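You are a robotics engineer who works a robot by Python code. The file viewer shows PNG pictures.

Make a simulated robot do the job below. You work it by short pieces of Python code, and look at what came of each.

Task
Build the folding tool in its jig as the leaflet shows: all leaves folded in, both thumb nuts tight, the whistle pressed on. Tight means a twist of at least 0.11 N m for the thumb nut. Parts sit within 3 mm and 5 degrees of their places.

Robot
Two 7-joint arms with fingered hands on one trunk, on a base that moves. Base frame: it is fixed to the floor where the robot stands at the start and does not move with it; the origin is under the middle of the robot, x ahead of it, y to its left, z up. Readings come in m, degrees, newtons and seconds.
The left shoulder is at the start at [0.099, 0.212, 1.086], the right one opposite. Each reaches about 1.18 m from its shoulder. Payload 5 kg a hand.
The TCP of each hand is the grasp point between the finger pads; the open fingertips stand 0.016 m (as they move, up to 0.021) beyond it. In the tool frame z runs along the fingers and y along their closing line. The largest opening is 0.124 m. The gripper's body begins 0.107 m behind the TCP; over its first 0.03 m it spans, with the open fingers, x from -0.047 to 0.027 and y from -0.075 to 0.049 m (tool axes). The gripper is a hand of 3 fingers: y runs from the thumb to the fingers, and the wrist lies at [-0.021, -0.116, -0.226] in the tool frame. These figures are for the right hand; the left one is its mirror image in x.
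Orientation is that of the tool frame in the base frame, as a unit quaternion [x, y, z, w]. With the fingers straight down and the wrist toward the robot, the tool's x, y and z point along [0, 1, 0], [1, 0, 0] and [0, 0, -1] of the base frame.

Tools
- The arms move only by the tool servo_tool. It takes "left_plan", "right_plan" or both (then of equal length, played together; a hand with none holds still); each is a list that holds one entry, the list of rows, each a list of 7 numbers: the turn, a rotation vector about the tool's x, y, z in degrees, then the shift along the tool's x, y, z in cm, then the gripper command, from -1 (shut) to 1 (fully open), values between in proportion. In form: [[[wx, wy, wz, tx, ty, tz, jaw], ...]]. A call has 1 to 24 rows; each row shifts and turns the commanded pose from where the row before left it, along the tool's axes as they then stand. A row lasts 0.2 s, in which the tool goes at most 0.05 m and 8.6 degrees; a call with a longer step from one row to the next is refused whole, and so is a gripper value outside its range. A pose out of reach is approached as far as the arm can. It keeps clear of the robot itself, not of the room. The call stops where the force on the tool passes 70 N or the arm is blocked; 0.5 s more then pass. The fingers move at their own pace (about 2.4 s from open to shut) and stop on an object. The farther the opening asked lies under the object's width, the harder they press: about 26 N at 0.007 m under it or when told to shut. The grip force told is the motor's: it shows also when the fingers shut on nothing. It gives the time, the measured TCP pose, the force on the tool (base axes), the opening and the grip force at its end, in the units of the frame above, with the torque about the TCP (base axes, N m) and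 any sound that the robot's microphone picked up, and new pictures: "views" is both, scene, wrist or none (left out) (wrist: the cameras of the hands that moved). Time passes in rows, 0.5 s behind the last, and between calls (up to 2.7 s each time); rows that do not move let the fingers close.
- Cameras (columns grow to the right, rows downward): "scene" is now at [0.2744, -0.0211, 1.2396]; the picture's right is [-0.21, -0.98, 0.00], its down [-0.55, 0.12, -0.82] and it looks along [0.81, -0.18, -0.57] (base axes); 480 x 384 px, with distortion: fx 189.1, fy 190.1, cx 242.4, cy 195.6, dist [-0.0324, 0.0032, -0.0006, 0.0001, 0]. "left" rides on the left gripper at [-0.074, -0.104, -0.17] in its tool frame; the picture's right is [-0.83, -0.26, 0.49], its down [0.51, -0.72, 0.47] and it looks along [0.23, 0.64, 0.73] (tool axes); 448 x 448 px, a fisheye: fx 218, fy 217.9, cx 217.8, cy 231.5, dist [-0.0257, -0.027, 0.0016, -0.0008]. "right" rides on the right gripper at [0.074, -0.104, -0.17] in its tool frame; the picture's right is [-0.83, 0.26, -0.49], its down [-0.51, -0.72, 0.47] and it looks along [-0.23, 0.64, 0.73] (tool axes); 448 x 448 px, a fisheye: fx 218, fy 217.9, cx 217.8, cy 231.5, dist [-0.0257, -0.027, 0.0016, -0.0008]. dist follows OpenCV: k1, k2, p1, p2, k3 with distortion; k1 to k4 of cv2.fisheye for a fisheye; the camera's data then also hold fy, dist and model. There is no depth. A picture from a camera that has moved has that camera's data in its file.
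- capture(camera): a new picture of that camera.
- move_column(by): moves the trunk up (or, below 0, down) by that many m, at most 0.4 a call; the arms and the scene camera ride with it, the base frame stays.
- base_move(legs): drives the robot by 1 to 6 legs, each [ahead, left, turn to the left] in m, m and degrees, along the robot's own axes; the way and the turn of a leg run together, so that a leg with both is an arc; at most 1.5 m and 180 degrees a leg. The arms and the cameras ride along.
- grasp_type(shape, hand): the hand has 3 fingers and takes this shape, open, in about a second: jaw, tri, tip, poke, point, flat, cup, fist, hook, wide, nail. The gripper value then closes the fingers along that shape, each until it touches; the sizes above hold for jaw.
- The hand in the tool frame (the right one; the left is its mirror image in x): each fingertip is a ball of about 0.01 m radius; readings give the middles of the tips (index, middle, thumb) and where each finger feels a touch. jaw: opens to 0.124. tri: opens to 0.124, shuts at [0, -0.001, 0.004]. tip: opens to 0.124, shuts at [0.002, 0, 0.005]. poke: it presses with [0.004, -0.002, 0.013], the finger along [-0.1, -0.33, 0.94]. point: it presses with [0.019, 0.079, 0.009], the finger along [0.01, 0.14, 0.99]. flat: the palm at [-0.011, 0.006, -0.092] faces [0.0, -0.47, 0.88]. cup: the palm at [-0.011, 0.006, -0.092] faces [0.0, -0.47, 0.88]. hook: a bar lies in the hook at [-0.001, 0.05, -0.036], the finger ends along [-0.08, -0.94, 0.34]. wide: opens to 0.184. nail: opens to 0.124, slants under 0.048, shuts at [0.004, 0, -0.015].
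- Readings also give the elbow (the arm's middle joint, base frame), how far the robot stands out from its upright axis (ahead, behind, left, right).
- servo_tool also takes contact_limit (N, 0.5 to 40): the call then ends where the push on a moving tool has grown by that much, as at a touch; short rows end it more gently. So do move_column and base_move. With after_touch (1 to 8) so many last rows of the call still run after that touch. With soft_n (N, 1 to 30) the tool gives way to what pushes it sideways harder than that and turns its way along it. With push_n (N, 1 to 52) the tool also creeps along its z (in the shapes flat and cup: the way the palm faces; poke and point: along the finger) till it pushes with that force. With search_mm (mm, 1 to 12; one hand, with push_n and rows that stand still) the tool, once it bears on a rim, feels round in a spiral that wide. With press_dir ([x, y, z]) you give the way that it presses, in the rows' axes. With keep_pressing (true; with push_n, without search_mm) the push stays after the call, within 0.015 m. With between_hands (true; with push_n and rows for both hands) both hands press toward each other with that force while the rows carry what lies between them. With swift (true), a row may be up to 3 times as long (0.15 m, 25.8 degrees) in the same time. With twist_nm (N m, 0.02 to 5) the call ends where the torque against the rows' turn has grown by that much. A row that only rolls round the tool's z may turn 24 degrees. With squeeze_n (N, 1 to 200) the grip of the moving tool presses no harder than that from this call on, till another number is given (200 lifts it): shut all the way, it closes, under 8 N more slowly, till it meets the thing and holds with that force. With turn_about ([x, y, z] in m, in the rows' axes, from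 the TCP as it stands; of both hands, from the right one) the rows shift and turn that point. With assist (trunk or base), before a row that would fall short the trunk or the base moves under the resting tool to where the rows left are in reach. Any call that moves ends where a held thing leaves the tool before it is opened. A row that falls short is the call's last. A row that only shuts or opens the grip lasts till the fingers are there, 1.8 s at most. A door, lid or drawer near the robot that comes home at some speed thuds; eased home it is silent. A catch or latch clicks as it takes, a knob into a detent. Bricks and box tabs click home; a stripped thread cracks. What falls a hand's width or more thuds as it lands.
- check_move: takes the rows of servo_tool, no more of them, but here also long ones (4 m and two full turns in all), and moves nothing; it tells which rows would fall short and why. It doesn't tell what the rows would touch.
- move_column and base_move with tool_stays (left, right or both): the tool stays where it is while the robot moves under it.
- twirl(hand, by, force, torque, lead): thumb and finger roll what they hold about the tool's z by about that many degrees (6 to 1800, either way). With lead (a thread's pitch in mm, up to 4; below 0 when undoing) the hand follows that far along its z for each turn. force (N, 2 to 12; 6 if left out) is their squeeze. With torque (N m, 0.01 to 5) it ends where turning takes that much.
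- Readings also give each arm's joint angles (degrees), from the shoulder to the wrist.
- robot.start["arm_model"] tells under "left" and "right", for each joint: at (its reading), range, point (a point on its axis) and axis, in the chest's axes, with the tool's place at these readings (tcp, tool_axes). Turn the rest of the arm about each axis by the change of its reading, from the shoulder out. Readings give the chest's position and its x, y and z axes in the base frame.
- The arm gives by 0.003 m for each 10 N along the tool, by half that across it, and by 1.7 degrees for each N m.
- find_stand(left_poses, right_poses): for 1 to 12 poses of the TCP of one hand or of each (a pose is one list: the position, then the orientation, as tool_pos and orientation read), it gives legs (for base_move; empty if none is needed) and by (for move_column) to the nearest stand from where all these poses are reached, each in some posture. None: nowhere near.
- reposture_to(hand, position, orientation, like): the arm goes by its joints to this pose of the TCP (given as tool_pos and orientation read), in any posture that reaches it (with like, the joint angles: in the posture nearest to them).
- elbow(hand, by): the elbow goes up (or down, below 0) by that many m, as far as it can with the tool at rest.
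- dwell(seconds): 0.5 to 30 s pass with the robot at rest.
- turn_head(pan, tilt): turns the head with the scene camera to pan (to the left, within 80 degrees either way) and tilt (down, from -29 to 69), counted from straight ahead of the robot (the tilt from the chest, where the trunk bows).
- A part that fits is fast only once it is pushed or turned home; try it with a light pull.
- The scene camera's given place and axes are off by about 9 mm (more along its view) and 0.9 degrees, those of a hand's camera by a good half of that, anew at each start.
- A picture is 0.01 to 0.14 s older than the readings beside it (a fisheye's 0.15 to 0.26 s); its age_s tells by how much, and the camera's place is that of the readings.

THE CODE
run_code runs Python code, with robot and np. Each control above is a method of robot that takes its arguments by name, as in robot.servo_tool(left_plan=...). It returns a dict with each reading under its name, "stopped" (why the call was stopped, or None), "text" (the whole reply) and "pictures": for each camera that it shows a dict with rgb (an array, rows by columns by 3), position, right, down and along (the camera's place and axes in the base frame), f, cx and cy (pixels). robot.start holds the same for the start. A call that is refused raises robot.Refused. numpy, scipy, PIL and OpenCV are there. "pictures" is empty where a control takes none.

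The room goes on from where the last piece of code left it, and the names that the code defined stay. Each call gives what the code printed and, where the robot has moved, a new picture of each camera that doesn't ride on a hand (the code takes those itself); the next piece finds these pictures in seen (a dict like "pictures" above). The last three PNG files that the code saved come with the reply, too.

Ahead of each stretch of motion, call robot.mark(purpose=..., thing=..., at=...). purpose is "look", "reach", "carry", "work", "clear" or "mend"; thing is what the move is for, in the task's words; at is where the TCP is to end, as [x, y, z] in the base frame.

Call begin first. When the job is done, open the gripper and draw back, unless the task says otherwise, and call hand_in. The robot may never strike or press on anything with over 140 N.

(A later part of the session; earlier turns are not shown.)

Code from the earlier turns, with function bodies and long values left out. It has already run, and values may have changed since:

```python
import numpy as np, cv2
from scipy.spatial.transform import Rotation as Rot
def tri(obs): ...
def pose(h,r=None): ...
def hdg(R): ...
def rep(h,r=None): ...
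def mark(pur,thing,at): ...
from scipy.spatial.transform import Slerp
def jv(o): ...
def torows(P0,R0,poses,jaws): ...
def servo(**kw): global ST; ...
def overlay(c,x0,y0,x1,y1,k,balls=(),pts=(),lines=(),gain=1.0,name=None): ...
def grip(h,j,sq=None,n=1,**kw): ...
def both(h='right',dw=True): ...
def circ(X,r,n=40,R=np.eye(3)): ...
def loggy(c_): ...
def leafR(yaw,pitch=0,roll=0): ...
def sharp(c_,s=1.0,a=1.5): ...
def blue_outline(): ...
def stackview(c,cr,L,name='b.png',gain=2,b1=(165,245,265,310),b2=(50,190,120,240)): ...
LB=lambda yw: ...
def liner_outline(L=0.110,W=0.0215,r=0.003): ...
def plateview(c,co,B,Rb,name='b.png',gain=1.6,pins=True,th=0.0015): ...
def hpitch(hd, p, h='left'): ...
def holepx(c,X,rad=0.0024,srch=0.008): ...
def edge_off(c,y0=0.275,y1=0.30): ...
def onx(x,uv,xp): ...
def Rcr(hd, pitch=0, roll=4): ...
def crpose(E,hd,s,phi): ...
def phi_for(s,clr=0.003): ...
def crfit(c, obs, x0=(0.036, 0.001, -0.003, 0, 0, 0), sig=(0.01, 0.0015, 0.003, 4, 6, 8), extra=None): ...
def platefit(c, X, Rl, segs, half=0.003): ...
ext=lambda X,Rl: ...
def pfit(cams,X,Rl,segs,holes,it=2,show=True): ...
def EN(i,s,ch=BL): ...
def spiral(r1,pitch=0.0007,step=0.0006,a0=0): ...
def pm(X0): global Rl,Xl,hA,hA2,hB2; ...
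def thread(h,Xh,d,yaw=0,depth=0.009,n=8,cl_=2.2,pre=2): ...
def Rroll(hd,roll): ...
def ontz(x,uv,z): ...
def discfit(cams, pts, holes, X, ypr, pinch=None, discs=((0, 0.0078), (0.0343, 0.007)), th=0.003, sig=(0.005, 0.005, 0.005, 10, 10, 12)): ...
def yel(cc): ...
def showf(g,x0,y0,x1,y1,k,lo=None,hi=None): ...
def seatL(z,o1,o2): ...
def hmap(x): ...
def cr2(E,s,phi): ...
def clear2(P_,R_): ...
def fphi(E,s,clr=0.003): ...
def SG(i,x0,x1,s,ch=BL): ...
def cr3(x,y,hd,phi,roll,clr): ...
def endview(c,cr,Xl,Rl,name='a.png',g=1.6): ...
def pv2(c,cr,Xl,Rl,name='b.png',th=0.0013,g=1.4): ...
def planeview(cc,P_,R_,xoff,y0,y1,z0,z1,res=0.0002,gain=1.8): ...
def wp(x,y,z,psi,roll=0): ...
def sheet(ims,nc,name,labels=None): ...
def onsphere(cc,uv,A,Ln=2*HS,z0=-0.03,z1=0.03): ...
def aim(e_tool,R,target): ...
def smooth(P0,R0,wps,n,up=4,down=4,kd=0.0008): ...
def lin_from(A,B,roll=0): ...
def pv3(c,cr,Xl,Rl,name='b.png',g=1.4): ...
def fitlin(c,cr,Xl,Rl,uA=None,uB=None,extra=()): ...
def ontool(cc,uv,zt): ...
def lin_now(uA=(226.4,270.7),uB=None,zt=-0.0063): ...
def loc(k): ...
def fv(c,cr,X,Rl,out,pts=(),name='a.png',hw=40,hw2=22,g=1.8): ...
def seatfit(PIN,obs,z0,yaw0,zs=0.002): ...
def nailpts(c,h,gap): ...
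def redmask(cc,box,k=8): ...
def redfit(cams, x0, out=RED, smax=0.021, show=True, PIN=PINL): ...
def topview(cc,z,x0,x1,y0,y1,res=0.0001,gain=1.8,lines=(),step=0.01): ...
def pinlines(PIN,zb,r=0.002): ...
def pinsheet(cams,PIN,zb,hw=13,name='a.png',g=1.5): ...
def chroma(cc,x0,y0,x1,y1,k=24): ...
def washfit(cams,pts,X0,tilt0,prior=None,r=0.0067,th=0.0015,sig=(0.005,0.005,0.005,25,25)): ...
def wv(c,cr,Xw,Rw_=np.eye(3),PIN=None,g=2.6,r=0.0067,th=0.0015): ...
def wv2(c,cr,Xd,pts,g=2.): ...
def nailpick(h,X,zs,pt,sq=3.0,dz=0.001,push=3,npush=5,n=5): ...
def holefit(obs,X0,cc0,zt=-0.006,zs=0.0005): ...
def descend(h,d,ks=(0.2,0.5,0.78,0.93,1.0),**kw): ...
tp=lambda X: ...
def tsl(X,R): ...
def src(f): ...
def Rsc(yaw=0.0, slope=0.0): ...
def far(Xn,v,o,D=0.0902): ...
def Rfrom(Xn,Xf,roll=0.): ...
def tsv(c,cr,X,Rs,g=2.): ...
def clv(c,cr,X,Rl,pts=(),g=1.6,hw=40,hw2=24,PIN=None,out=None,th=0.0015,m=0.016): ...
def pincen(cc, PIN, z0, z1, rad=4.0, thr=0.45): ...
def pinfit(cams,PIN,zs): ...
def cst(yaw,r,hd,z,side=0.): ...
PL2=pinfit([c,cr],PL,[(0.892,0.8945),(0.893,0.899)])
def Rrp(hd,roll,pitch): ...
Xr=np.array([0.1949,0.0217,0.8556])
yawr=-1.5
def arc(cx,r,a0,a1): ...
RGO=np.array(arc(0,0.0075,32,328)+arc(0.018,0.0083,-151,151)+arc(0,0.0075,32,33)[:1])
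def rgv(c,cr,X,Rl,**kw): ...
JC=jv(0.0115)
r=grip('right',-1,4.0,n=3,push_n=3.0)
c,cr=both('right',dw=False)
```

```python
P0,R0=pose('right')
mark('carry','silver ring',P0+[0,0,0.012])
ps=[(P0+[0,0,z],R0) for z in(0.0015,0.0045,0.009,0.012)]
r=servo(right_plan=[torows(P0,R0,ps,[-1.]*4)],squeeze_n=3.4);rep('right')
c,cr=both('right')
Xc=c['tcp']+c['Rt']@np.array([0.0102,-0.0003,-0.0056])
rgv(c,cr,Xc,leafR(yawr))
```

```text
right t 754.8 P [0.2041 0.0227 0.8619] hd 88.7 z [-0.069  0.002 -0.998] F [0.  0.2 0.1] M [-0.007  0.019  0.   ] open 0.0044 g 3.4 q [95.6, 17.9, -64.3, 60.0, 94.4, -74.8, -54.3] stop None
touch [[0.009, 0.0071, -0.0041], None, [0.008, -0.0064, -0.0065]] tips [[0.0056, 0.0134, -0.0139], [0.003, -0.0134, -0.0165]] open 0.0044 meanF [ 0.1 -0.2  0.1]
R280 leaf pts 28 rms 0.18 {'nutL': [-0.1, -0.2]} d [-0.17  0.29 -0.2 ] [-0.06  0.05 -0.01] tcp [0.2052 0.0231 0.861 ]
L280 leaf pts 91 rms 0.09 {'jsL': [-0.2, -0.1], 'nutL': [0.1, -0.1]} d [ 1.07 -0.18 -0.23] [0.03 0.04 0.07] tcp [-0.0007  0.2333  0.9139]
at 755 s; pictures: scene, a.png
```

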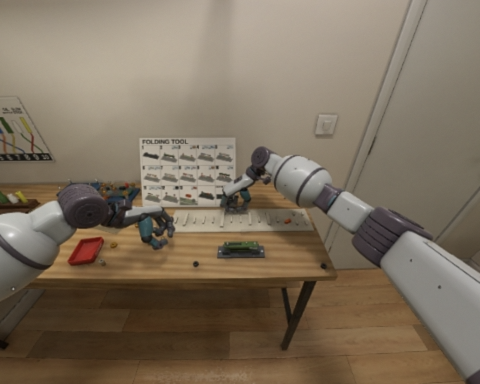

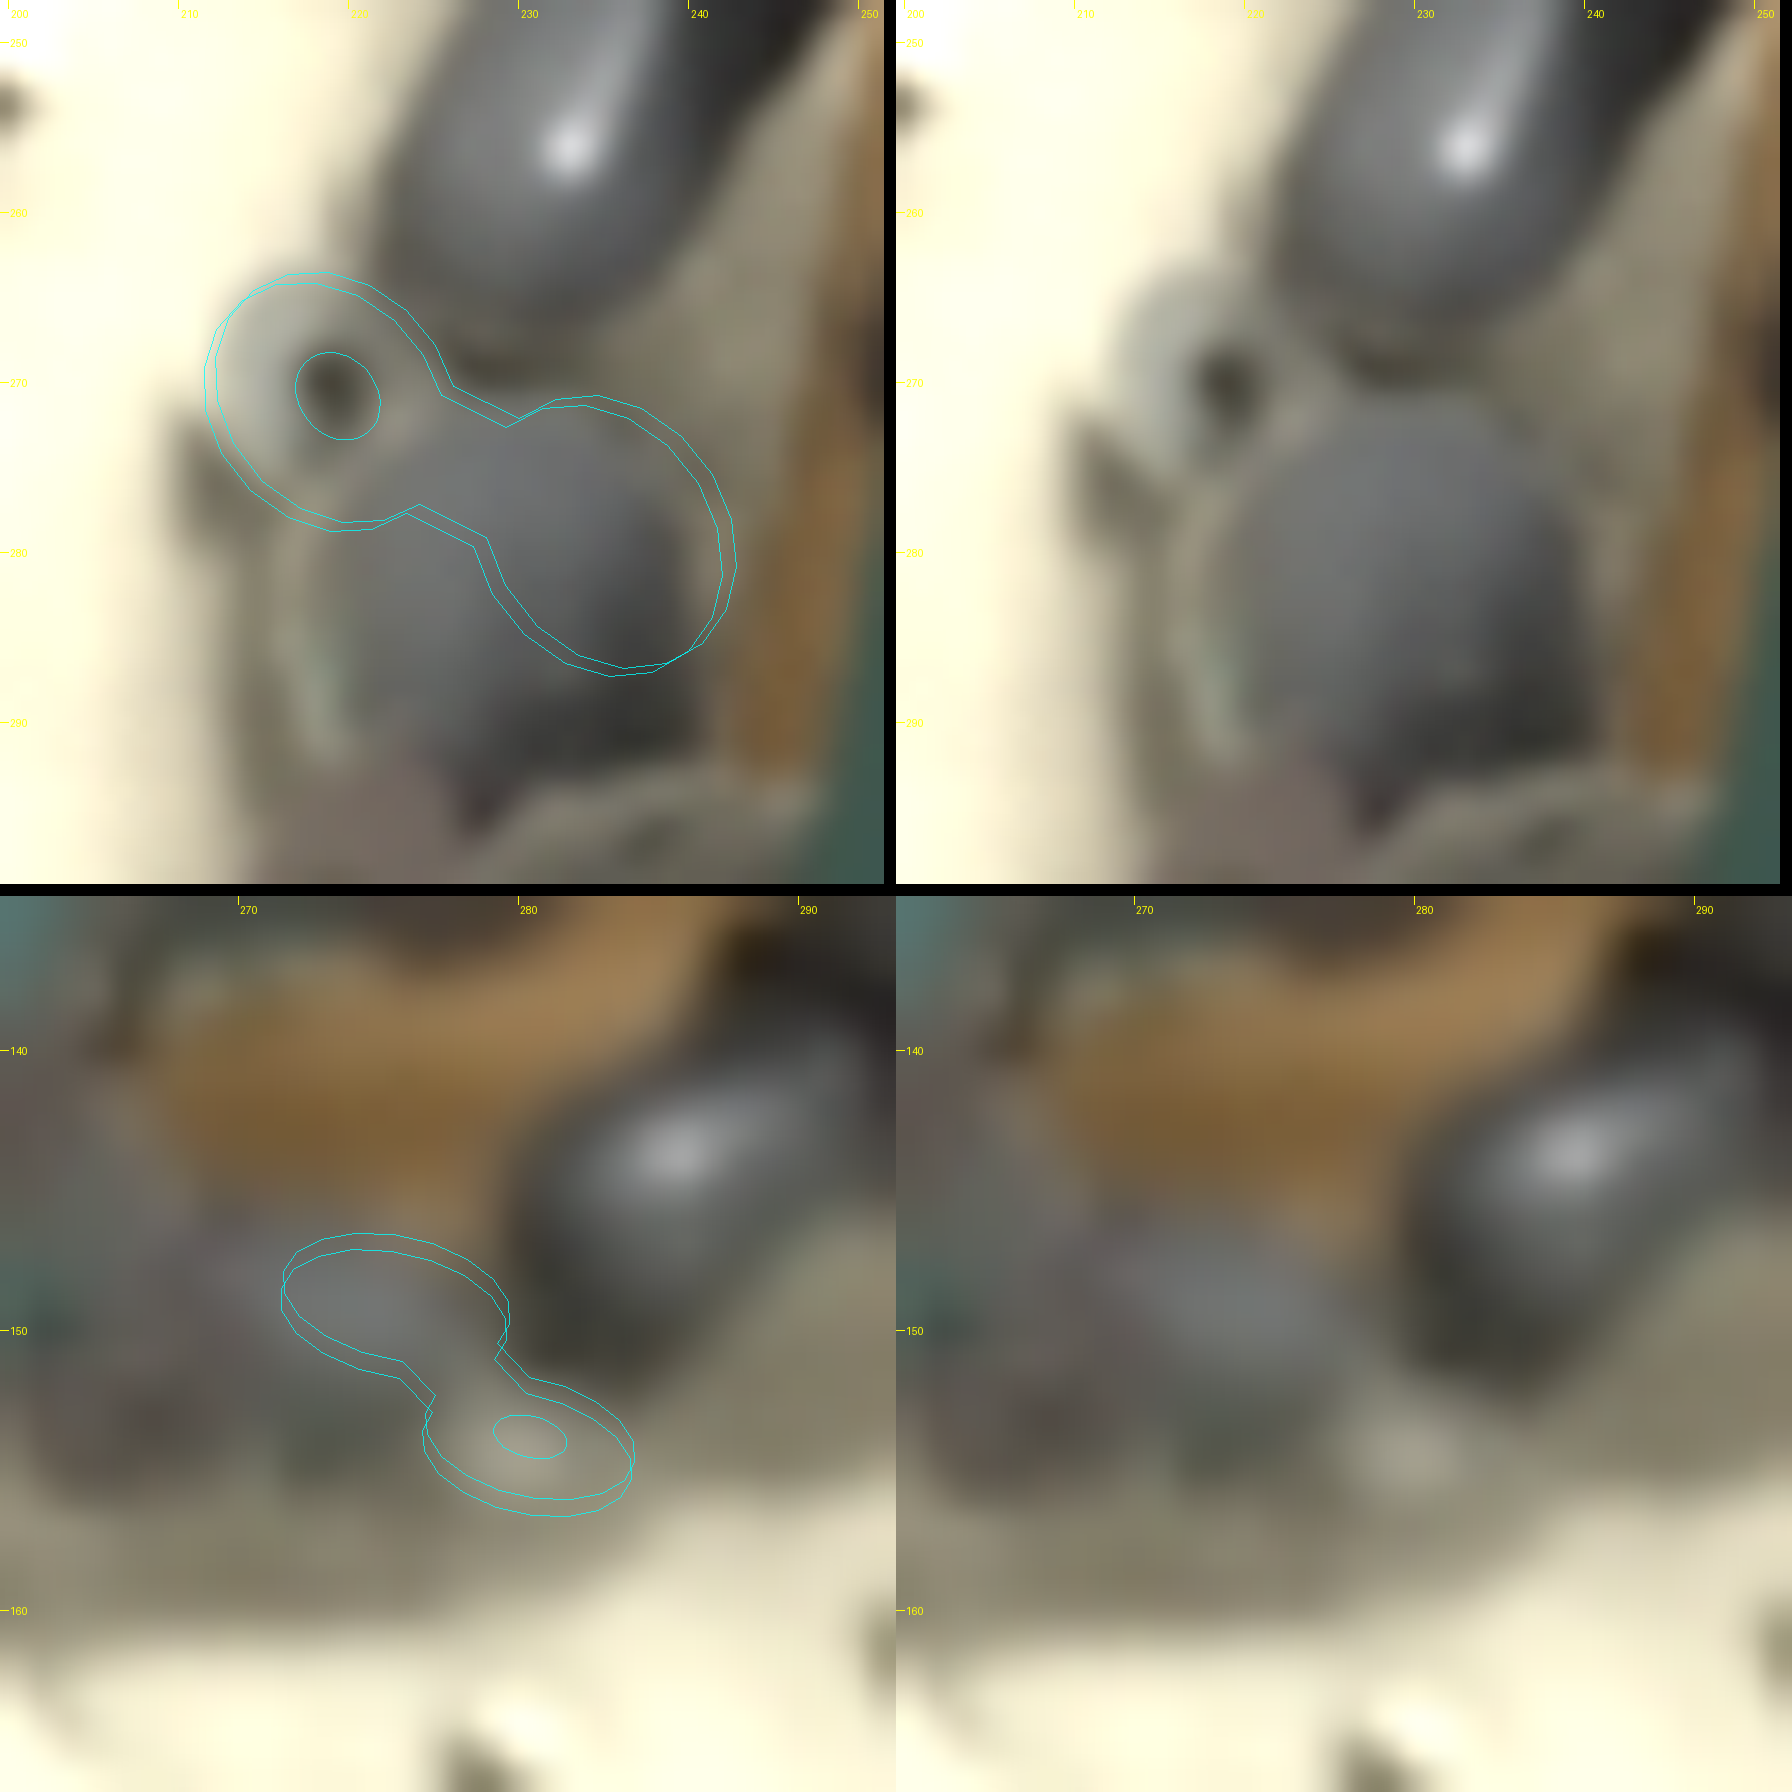

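```python
def enh(cc,x0,y0,x1,y1,k,lo,hi,lines=()):
    c2=dict(cc);c2['rgb']=np.clip((cc['rgb'].astype(float)-lo)/(hi-lo)*255,0,255);return overlay(c2,x0,y0,x1,y1,k,lines=lines)
Xc=ontool(c,(218.7,270.3),-0.0056)
L=[Xc+RGO@leafR(yawr).T,circ(Xc+leafR(yawr)@[0.018,0,0],0.0052)]
sheet([enh(c,206,256,250,294,21,40,110,L),enh(c,206,256,250,294,21,40,110)],2,'a.png')
print((Xc-c['tcp'])@c['Rt'])
```

```text
[ 0.0108  0.0003 -0.0056]
at 755 s; pictures: a.png
```

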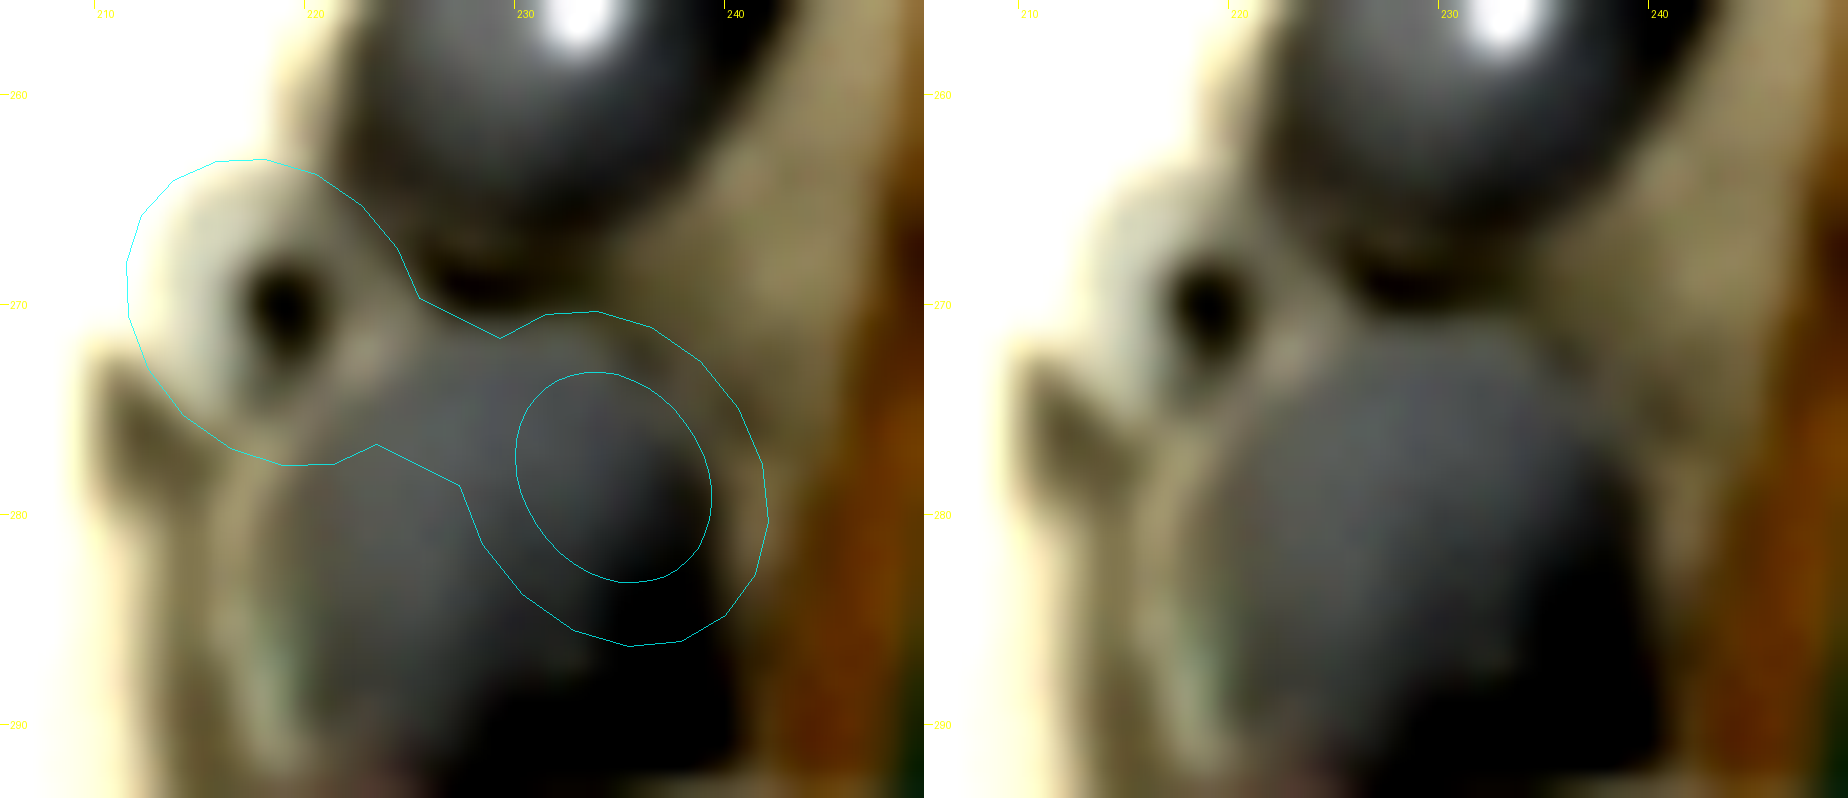

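```python
HR=(Xc-c['tcp'])@c['Rt'];RR_=c['Rt'].T@leafR(yawr)
PR=np.array([0.0043,-0.0443,0.9025])
R1=leafR(-90)@RR_.T;Xd=np.r_[PR[:2],0.9105];P1=Xd-R1@HR;print(P1,hdg(R1),R1[:,2])
P0,R0=pose('right');sl=Slerp([0,1],Rot.from_matrix([R0,R1]))
wps=[(P0+[-0.018,-0.006,0.028],sl(0.1).as_matrix()),(np.array([0.09,-0.03,0.918]),sl(0.6).as_matrix()),(P1+[0.008,0.0,0.009],sl(0.97).as_matrix()),(P1,R1)]
ps=smooth(P0,R0,wps,21,up=4,down=5,kd=0.0012)
rows=torows(P0,R0,ps,[-1.]*len(ps));print(np.linalg.norm(np.array(rows)[:,:3],axis=1).max())
mark('carry','silver ring',P1)
r=servo(right_plan=[rows]);rep('right');print(((pose('right')[0]-P1)*1000).round(1))
c,cr=both('right')
Xc=c['tcp']+c['Rt']@HR;Rc_=c['Rt']@RR_;print(Xc,Rc_[:,0])
rgv(c,cr,Xc,Rc_,g=2.2,PIN=PR,hw2=14)
```

```text
[ 0.004  -0.0547  0.9042] 0.1734655345324287 [-0.0024  0.0687 -0.9976]
5.768599554020578
right t 760.0 P [ 0.0034 -0.0526  0.9015] hd 0.2 z [-0.003  0.063 -0.998] F [-0.   1.4 -0.3] M [-0.093  0.017 -0.02 ] open 0.0051 g 3.0 q [85.3, 41.3, -67.2, 125.1, 35.2, -90.0, 73.4] stop None
[-0.6  2.  -2.7]
touch [[0.0105, 0.0061, -0.0054], None, [0.0083, -0.0078, -0.0067]] tips [[0.0056, 0.0134, -0.0139], [0.003, -0.0134, -0.0165]] open 0.0051 meanF [-0.1  0.  -0.4]
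R281 leaf pts 61 rms 0.12 {'jsL': [0.0, -0.3], 'nutL': [-0.0, -0.1]} d [1.93 0.46 0.98] [0.08 0.01 0.  ] tcp [ 0.0049 -0.0536  0.9021]
L281 leaf pts 92 rms 0.09 {'jsL': [-0.2, -0.1], 'nutL': [0.1, -0.2]} d [ 1.04 -0.36 -0.09] [0.03 0.02 0.06] tcp [-0.0007  0.2331  0.914 ]
[ 0.0052 -0.0432  0.9084] [ 0.0008 -1.      0.0034]
at 760 s; pictures: scene, a.png
```

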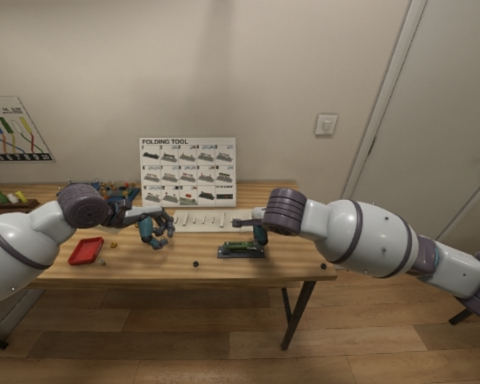

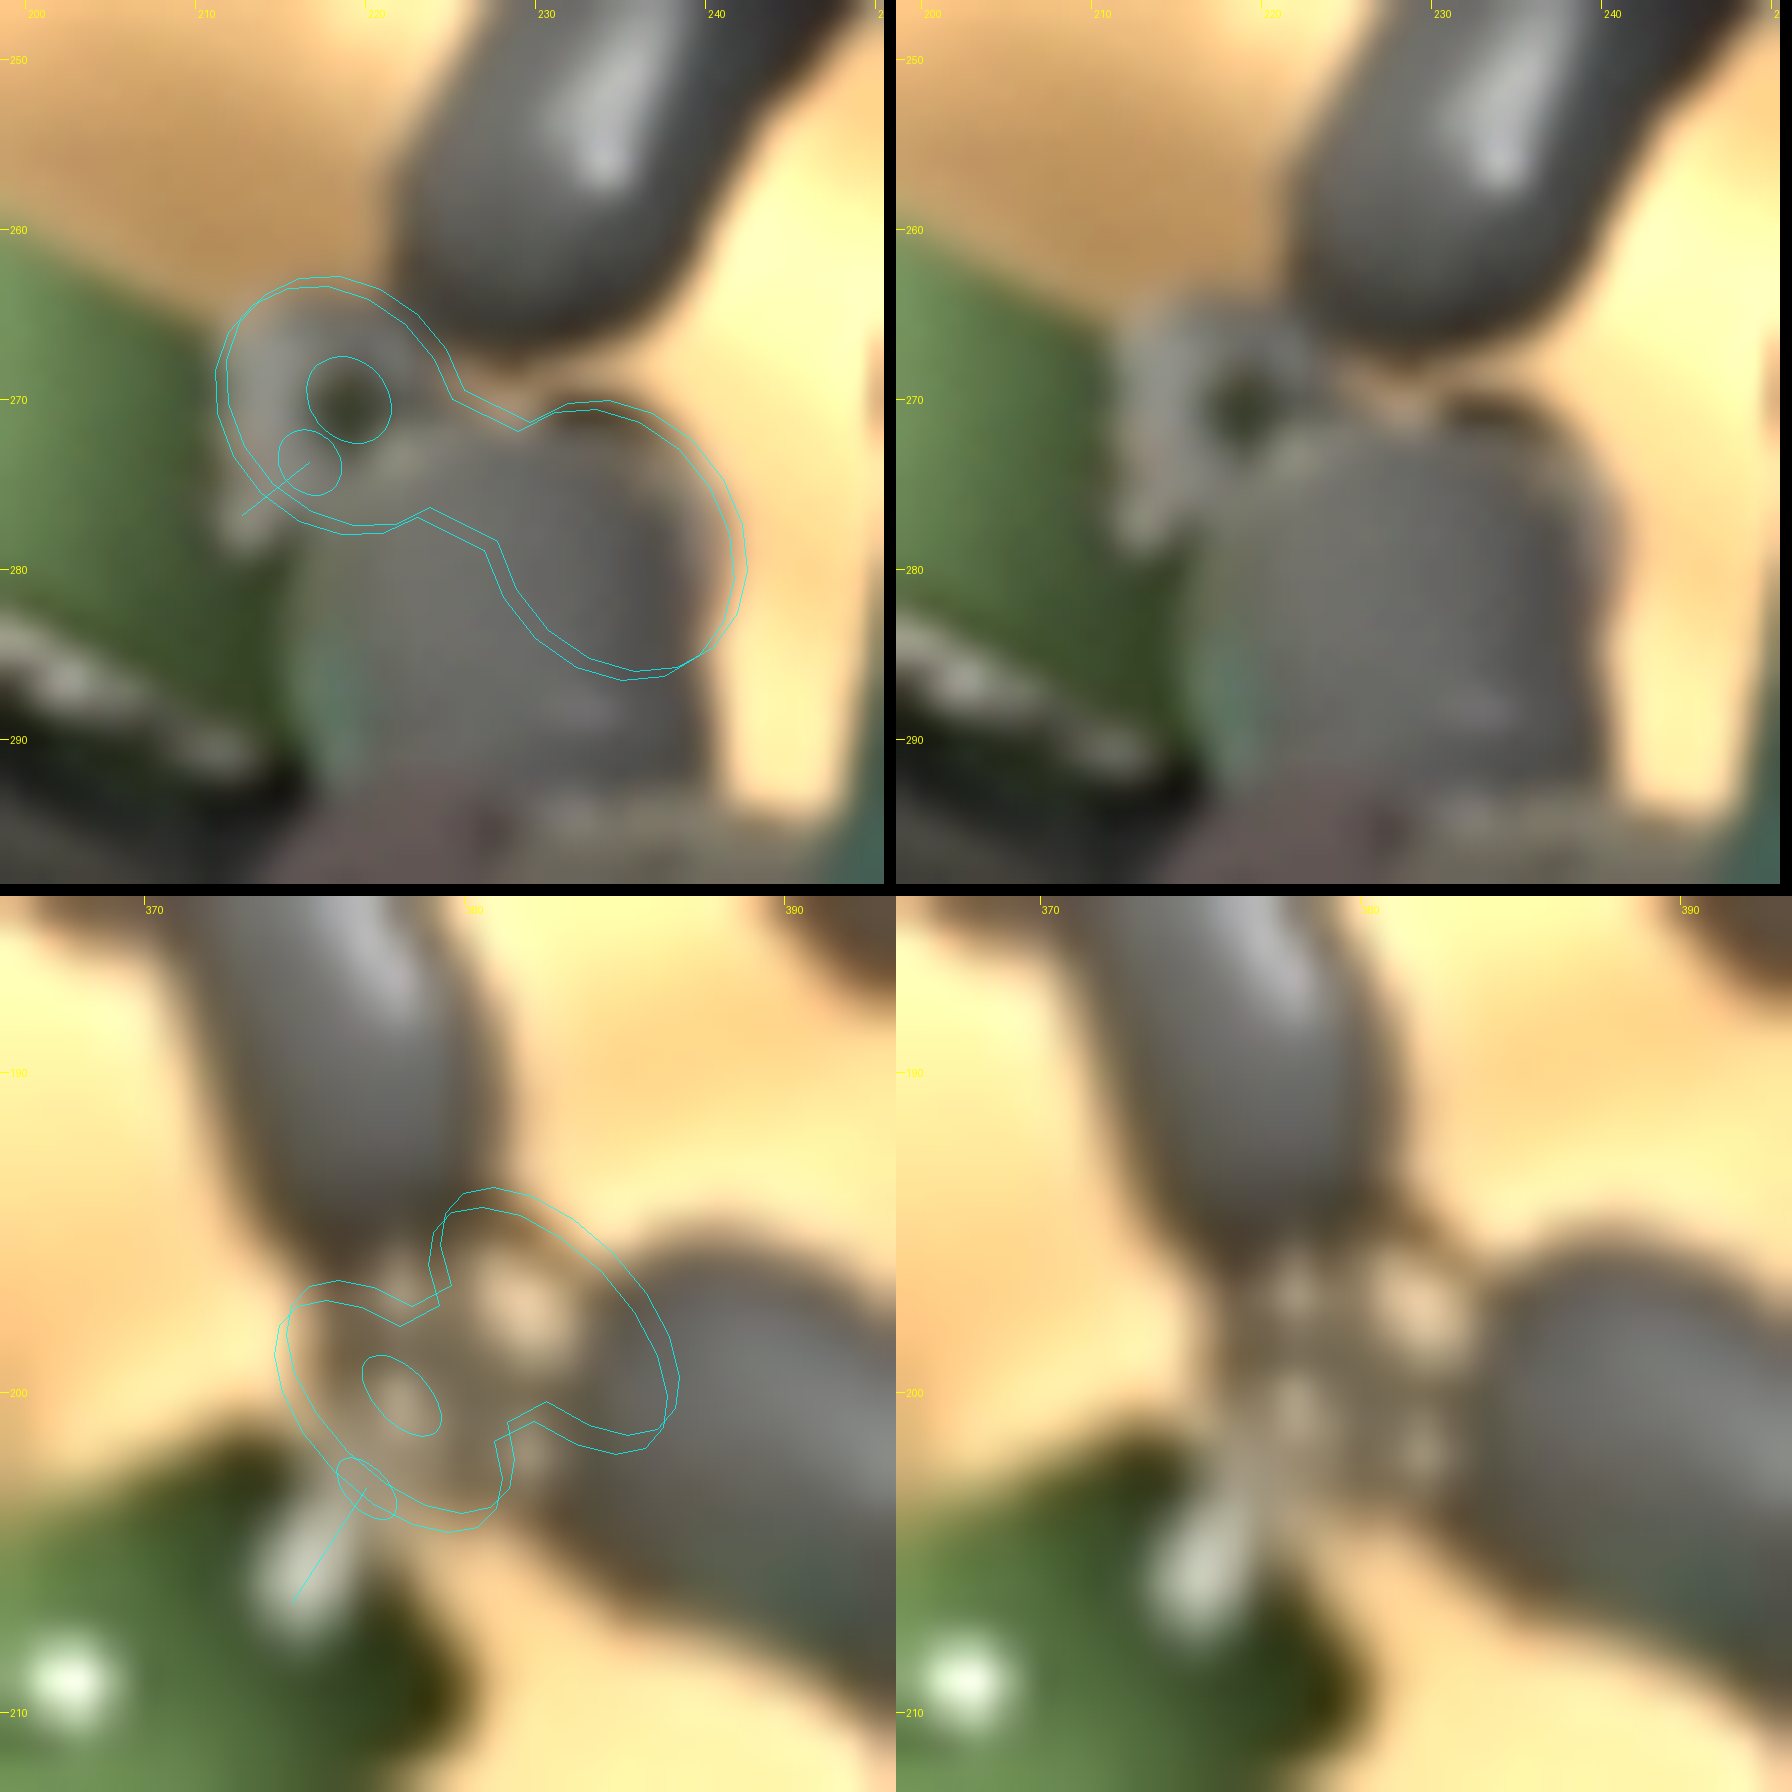

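```python
Xc,res=tri([(c,(218.6,270.3)),(cr,(377.9,200.4))]);print(Xc,res,(Xc-c['tcp'])@c['Rt'])
PR2=pinfit([c,cr],PR,[(0.8915,0.8935),(0.894,0.899)]);print(PR2)
print(pinfit([c,cr],PL2,[(0.895,0.901),(0.895,0.901)]))
rgv(c,cr,Xc,Rc_,g=2.8,PIN=PR2,m=0.0,hw=13,hw2=8)
```

```text
[ 0.005  -0.0431  0.9085] [array([ 0., -0.]), array([0., 0.])] [ 0.0109  0.0002 -0.0057]
[ 0.0042 -0.044   0.9025]
[0.004  0.0456 0.9025]
at 760 s; pictures: a.png
```

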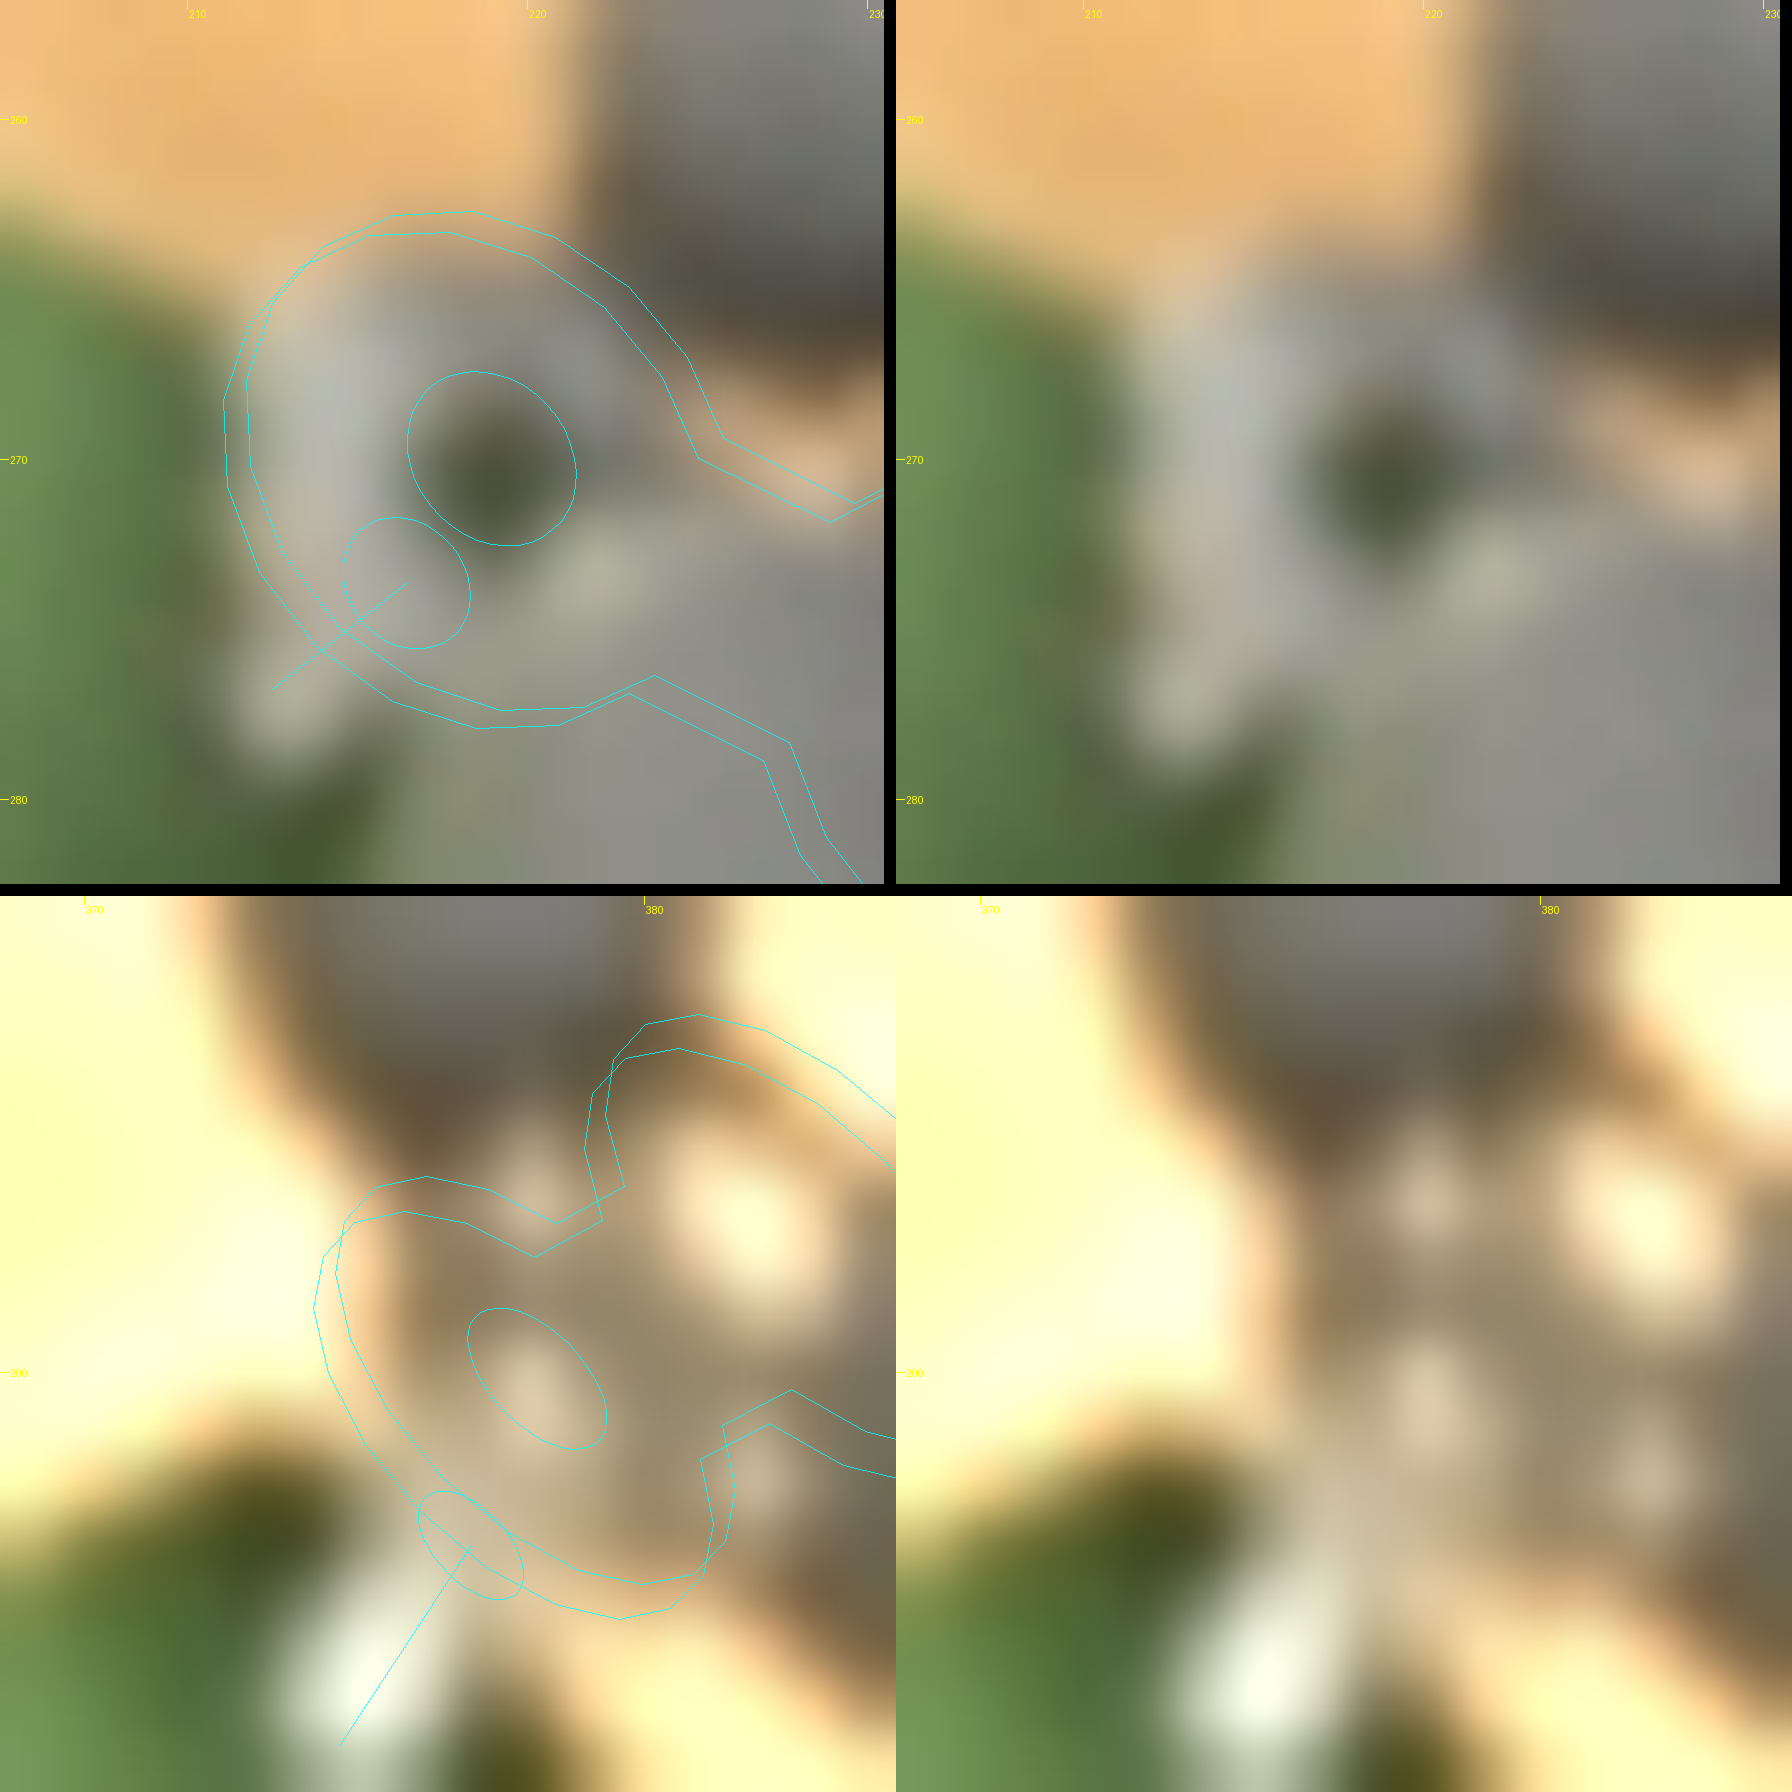

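```python
HR=(Xc-c['tcp'])@c['Rt'];d=np.r_[0.0042,-0.0441,0.9050]-Xc;print(d*1000)
mark('carry','silver ring',pose('right')[0]+d)
r=descend('right',d,ks=(0.4,0.8,1.0),contact_limit=2.0)
c,cr=both('right')
Xc=c['tcp']+c['Rt']@HR;print(Xc,PR2)
rgv(c,cr,Xc,Rc_,g=2.8,PIN=PR2,m=0.0,hw=13,hw2=8)
```

```text
[-0.8494 -1.0266 -3.5353]
right t 761.2 P [ 0.0036 -0.0555  0.8998] hd 0.2 z [-0.002  0.064 -0.998] F [-0.3 -0.1 -0.4] M [ 0.011  0.026 -0.01 ] open 0.0051 g 3.6 q [85.0, 41.7, -67.2, 125.2, 35.0, -89.5, 73.3] stop None
touch [[0.0099, 0.0061, -0.0048], None, [0.0093, -0.0085, -0.0057]] tips [[0.0056, 0.0134, -0.0139], [0.003, -0.0134, -0.0165]] open 0.0051 meanF [0.3 0.  0.1]
R282 leaf pts 60 rms 0.11 {'jsL': [-0.0, -0.3], 'nutL': [0.0, -0.1]} d [1.02 0.52 0.37] [ 0.06  0.07 -0.04] tcp [ 0.004  -0.055   0.8998]
L282 leaf pts 92 rms 0.09 {'jsL': [-0.2, -0.2], 'nutL': [0.1, -0.1]} d [ 1.07 -0.11 -0.21] [0.03 0.04 0.07] tcp [-0.0007  0.2333  0.9139]
[ 0.0041 -0.0445  0.9062] [ 0.0042 -0.044   0.9025]
at 762 s; pictures: scene, a.png
```

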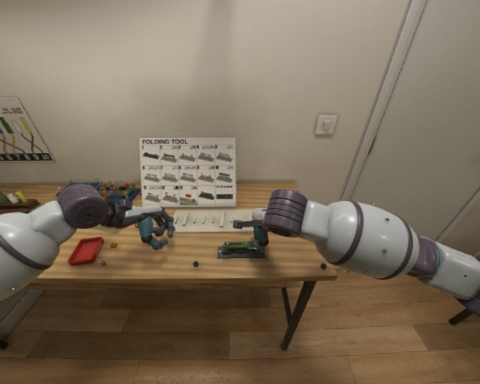

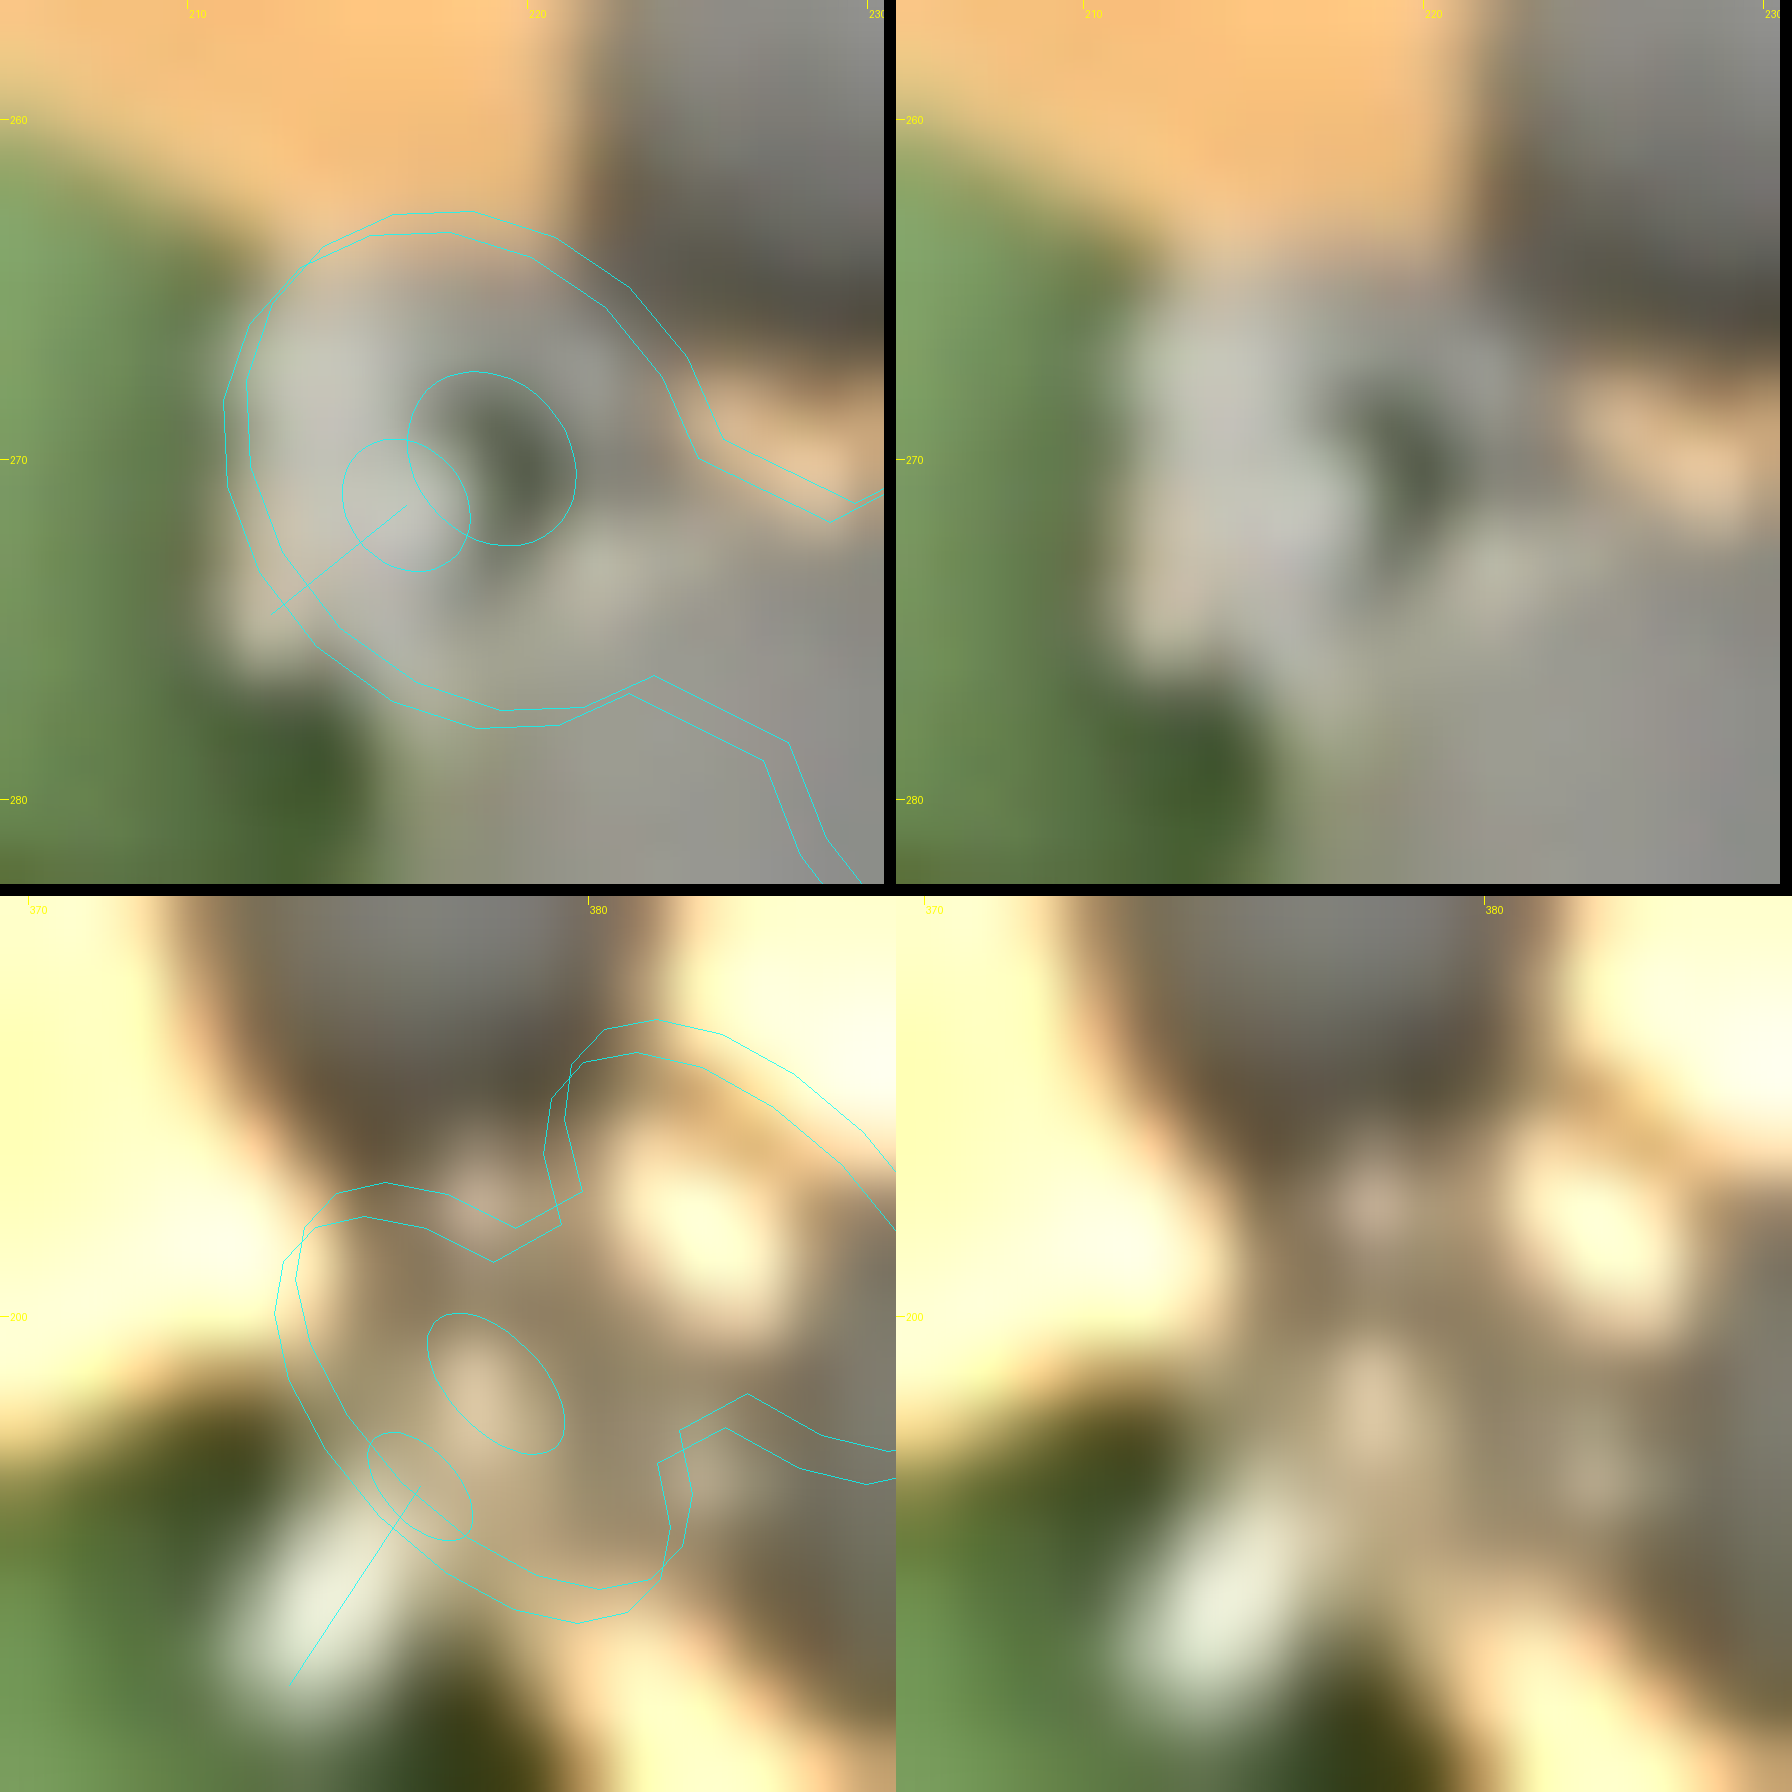

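```python
mark('carry','silver ring',pose('right')[0]+[0.0003,0.0006,-0.0066])
r=thread('right',Xc,[0.0003,0.0006,-0.0008],yaw=0,depth=0.0058,n=6,cl_=1.6,pre=1)
c,cr=both('right')
Xc=c['tcp']+c['Rt']@HR;print(Xc,PR2)
rgv(c,cr,Xc,Rc_,g=2.6,PIN=PR2,m=0.006,hw=22,hw2=12)
```

```text
right t 763.5 P [ 0.0041 -0.0544  0.8925] hd 0.2 z [-0.002  0.064 -0.998] F [ 0.3 -0.6  0. ] M [ 0.009  0.004 -0.06 ] open 0.0052 g 3.5 q [84.4, 41.6, -67.5, 124.9, 34.3, -89.0, 73.3] stop None
   err mm [ 0.1  0.5 -0.8]
touch [[0.0088, 0.0057, -0.0052], None, [0.0096, -0.0082, -0.0056]] tips [[0.0056, 0.0134, -0.0139], [0.003, -0.0134, -0.0165]] open 0.0052 meanF [0.1 0.1 0.1]
R283 leaf pts 59 rms 0.11 {'jsL': [-0.0, -0.2], 'nutL': [0.0, -0.1]} d [0.52 0.75 0.42] [ 0.09  0.07 -0.03] tcp [ 0.0045 -0.0544  0.8926]
L283 leaf pts 92 rms 0.09 {'jsL': [-0.2, -0.1], 'nutL': [0.1, -0.1]} d [ 1.05 -0.18 -0.19] [0.03 0.04 0.07] tcp [-0.0007  0.2332  0.9139]
[ 0.0046 -0.0439  0.899 ] [ 0.0042 -0.044   0.9025]
at 764 s; pictures: scene, a.png
```

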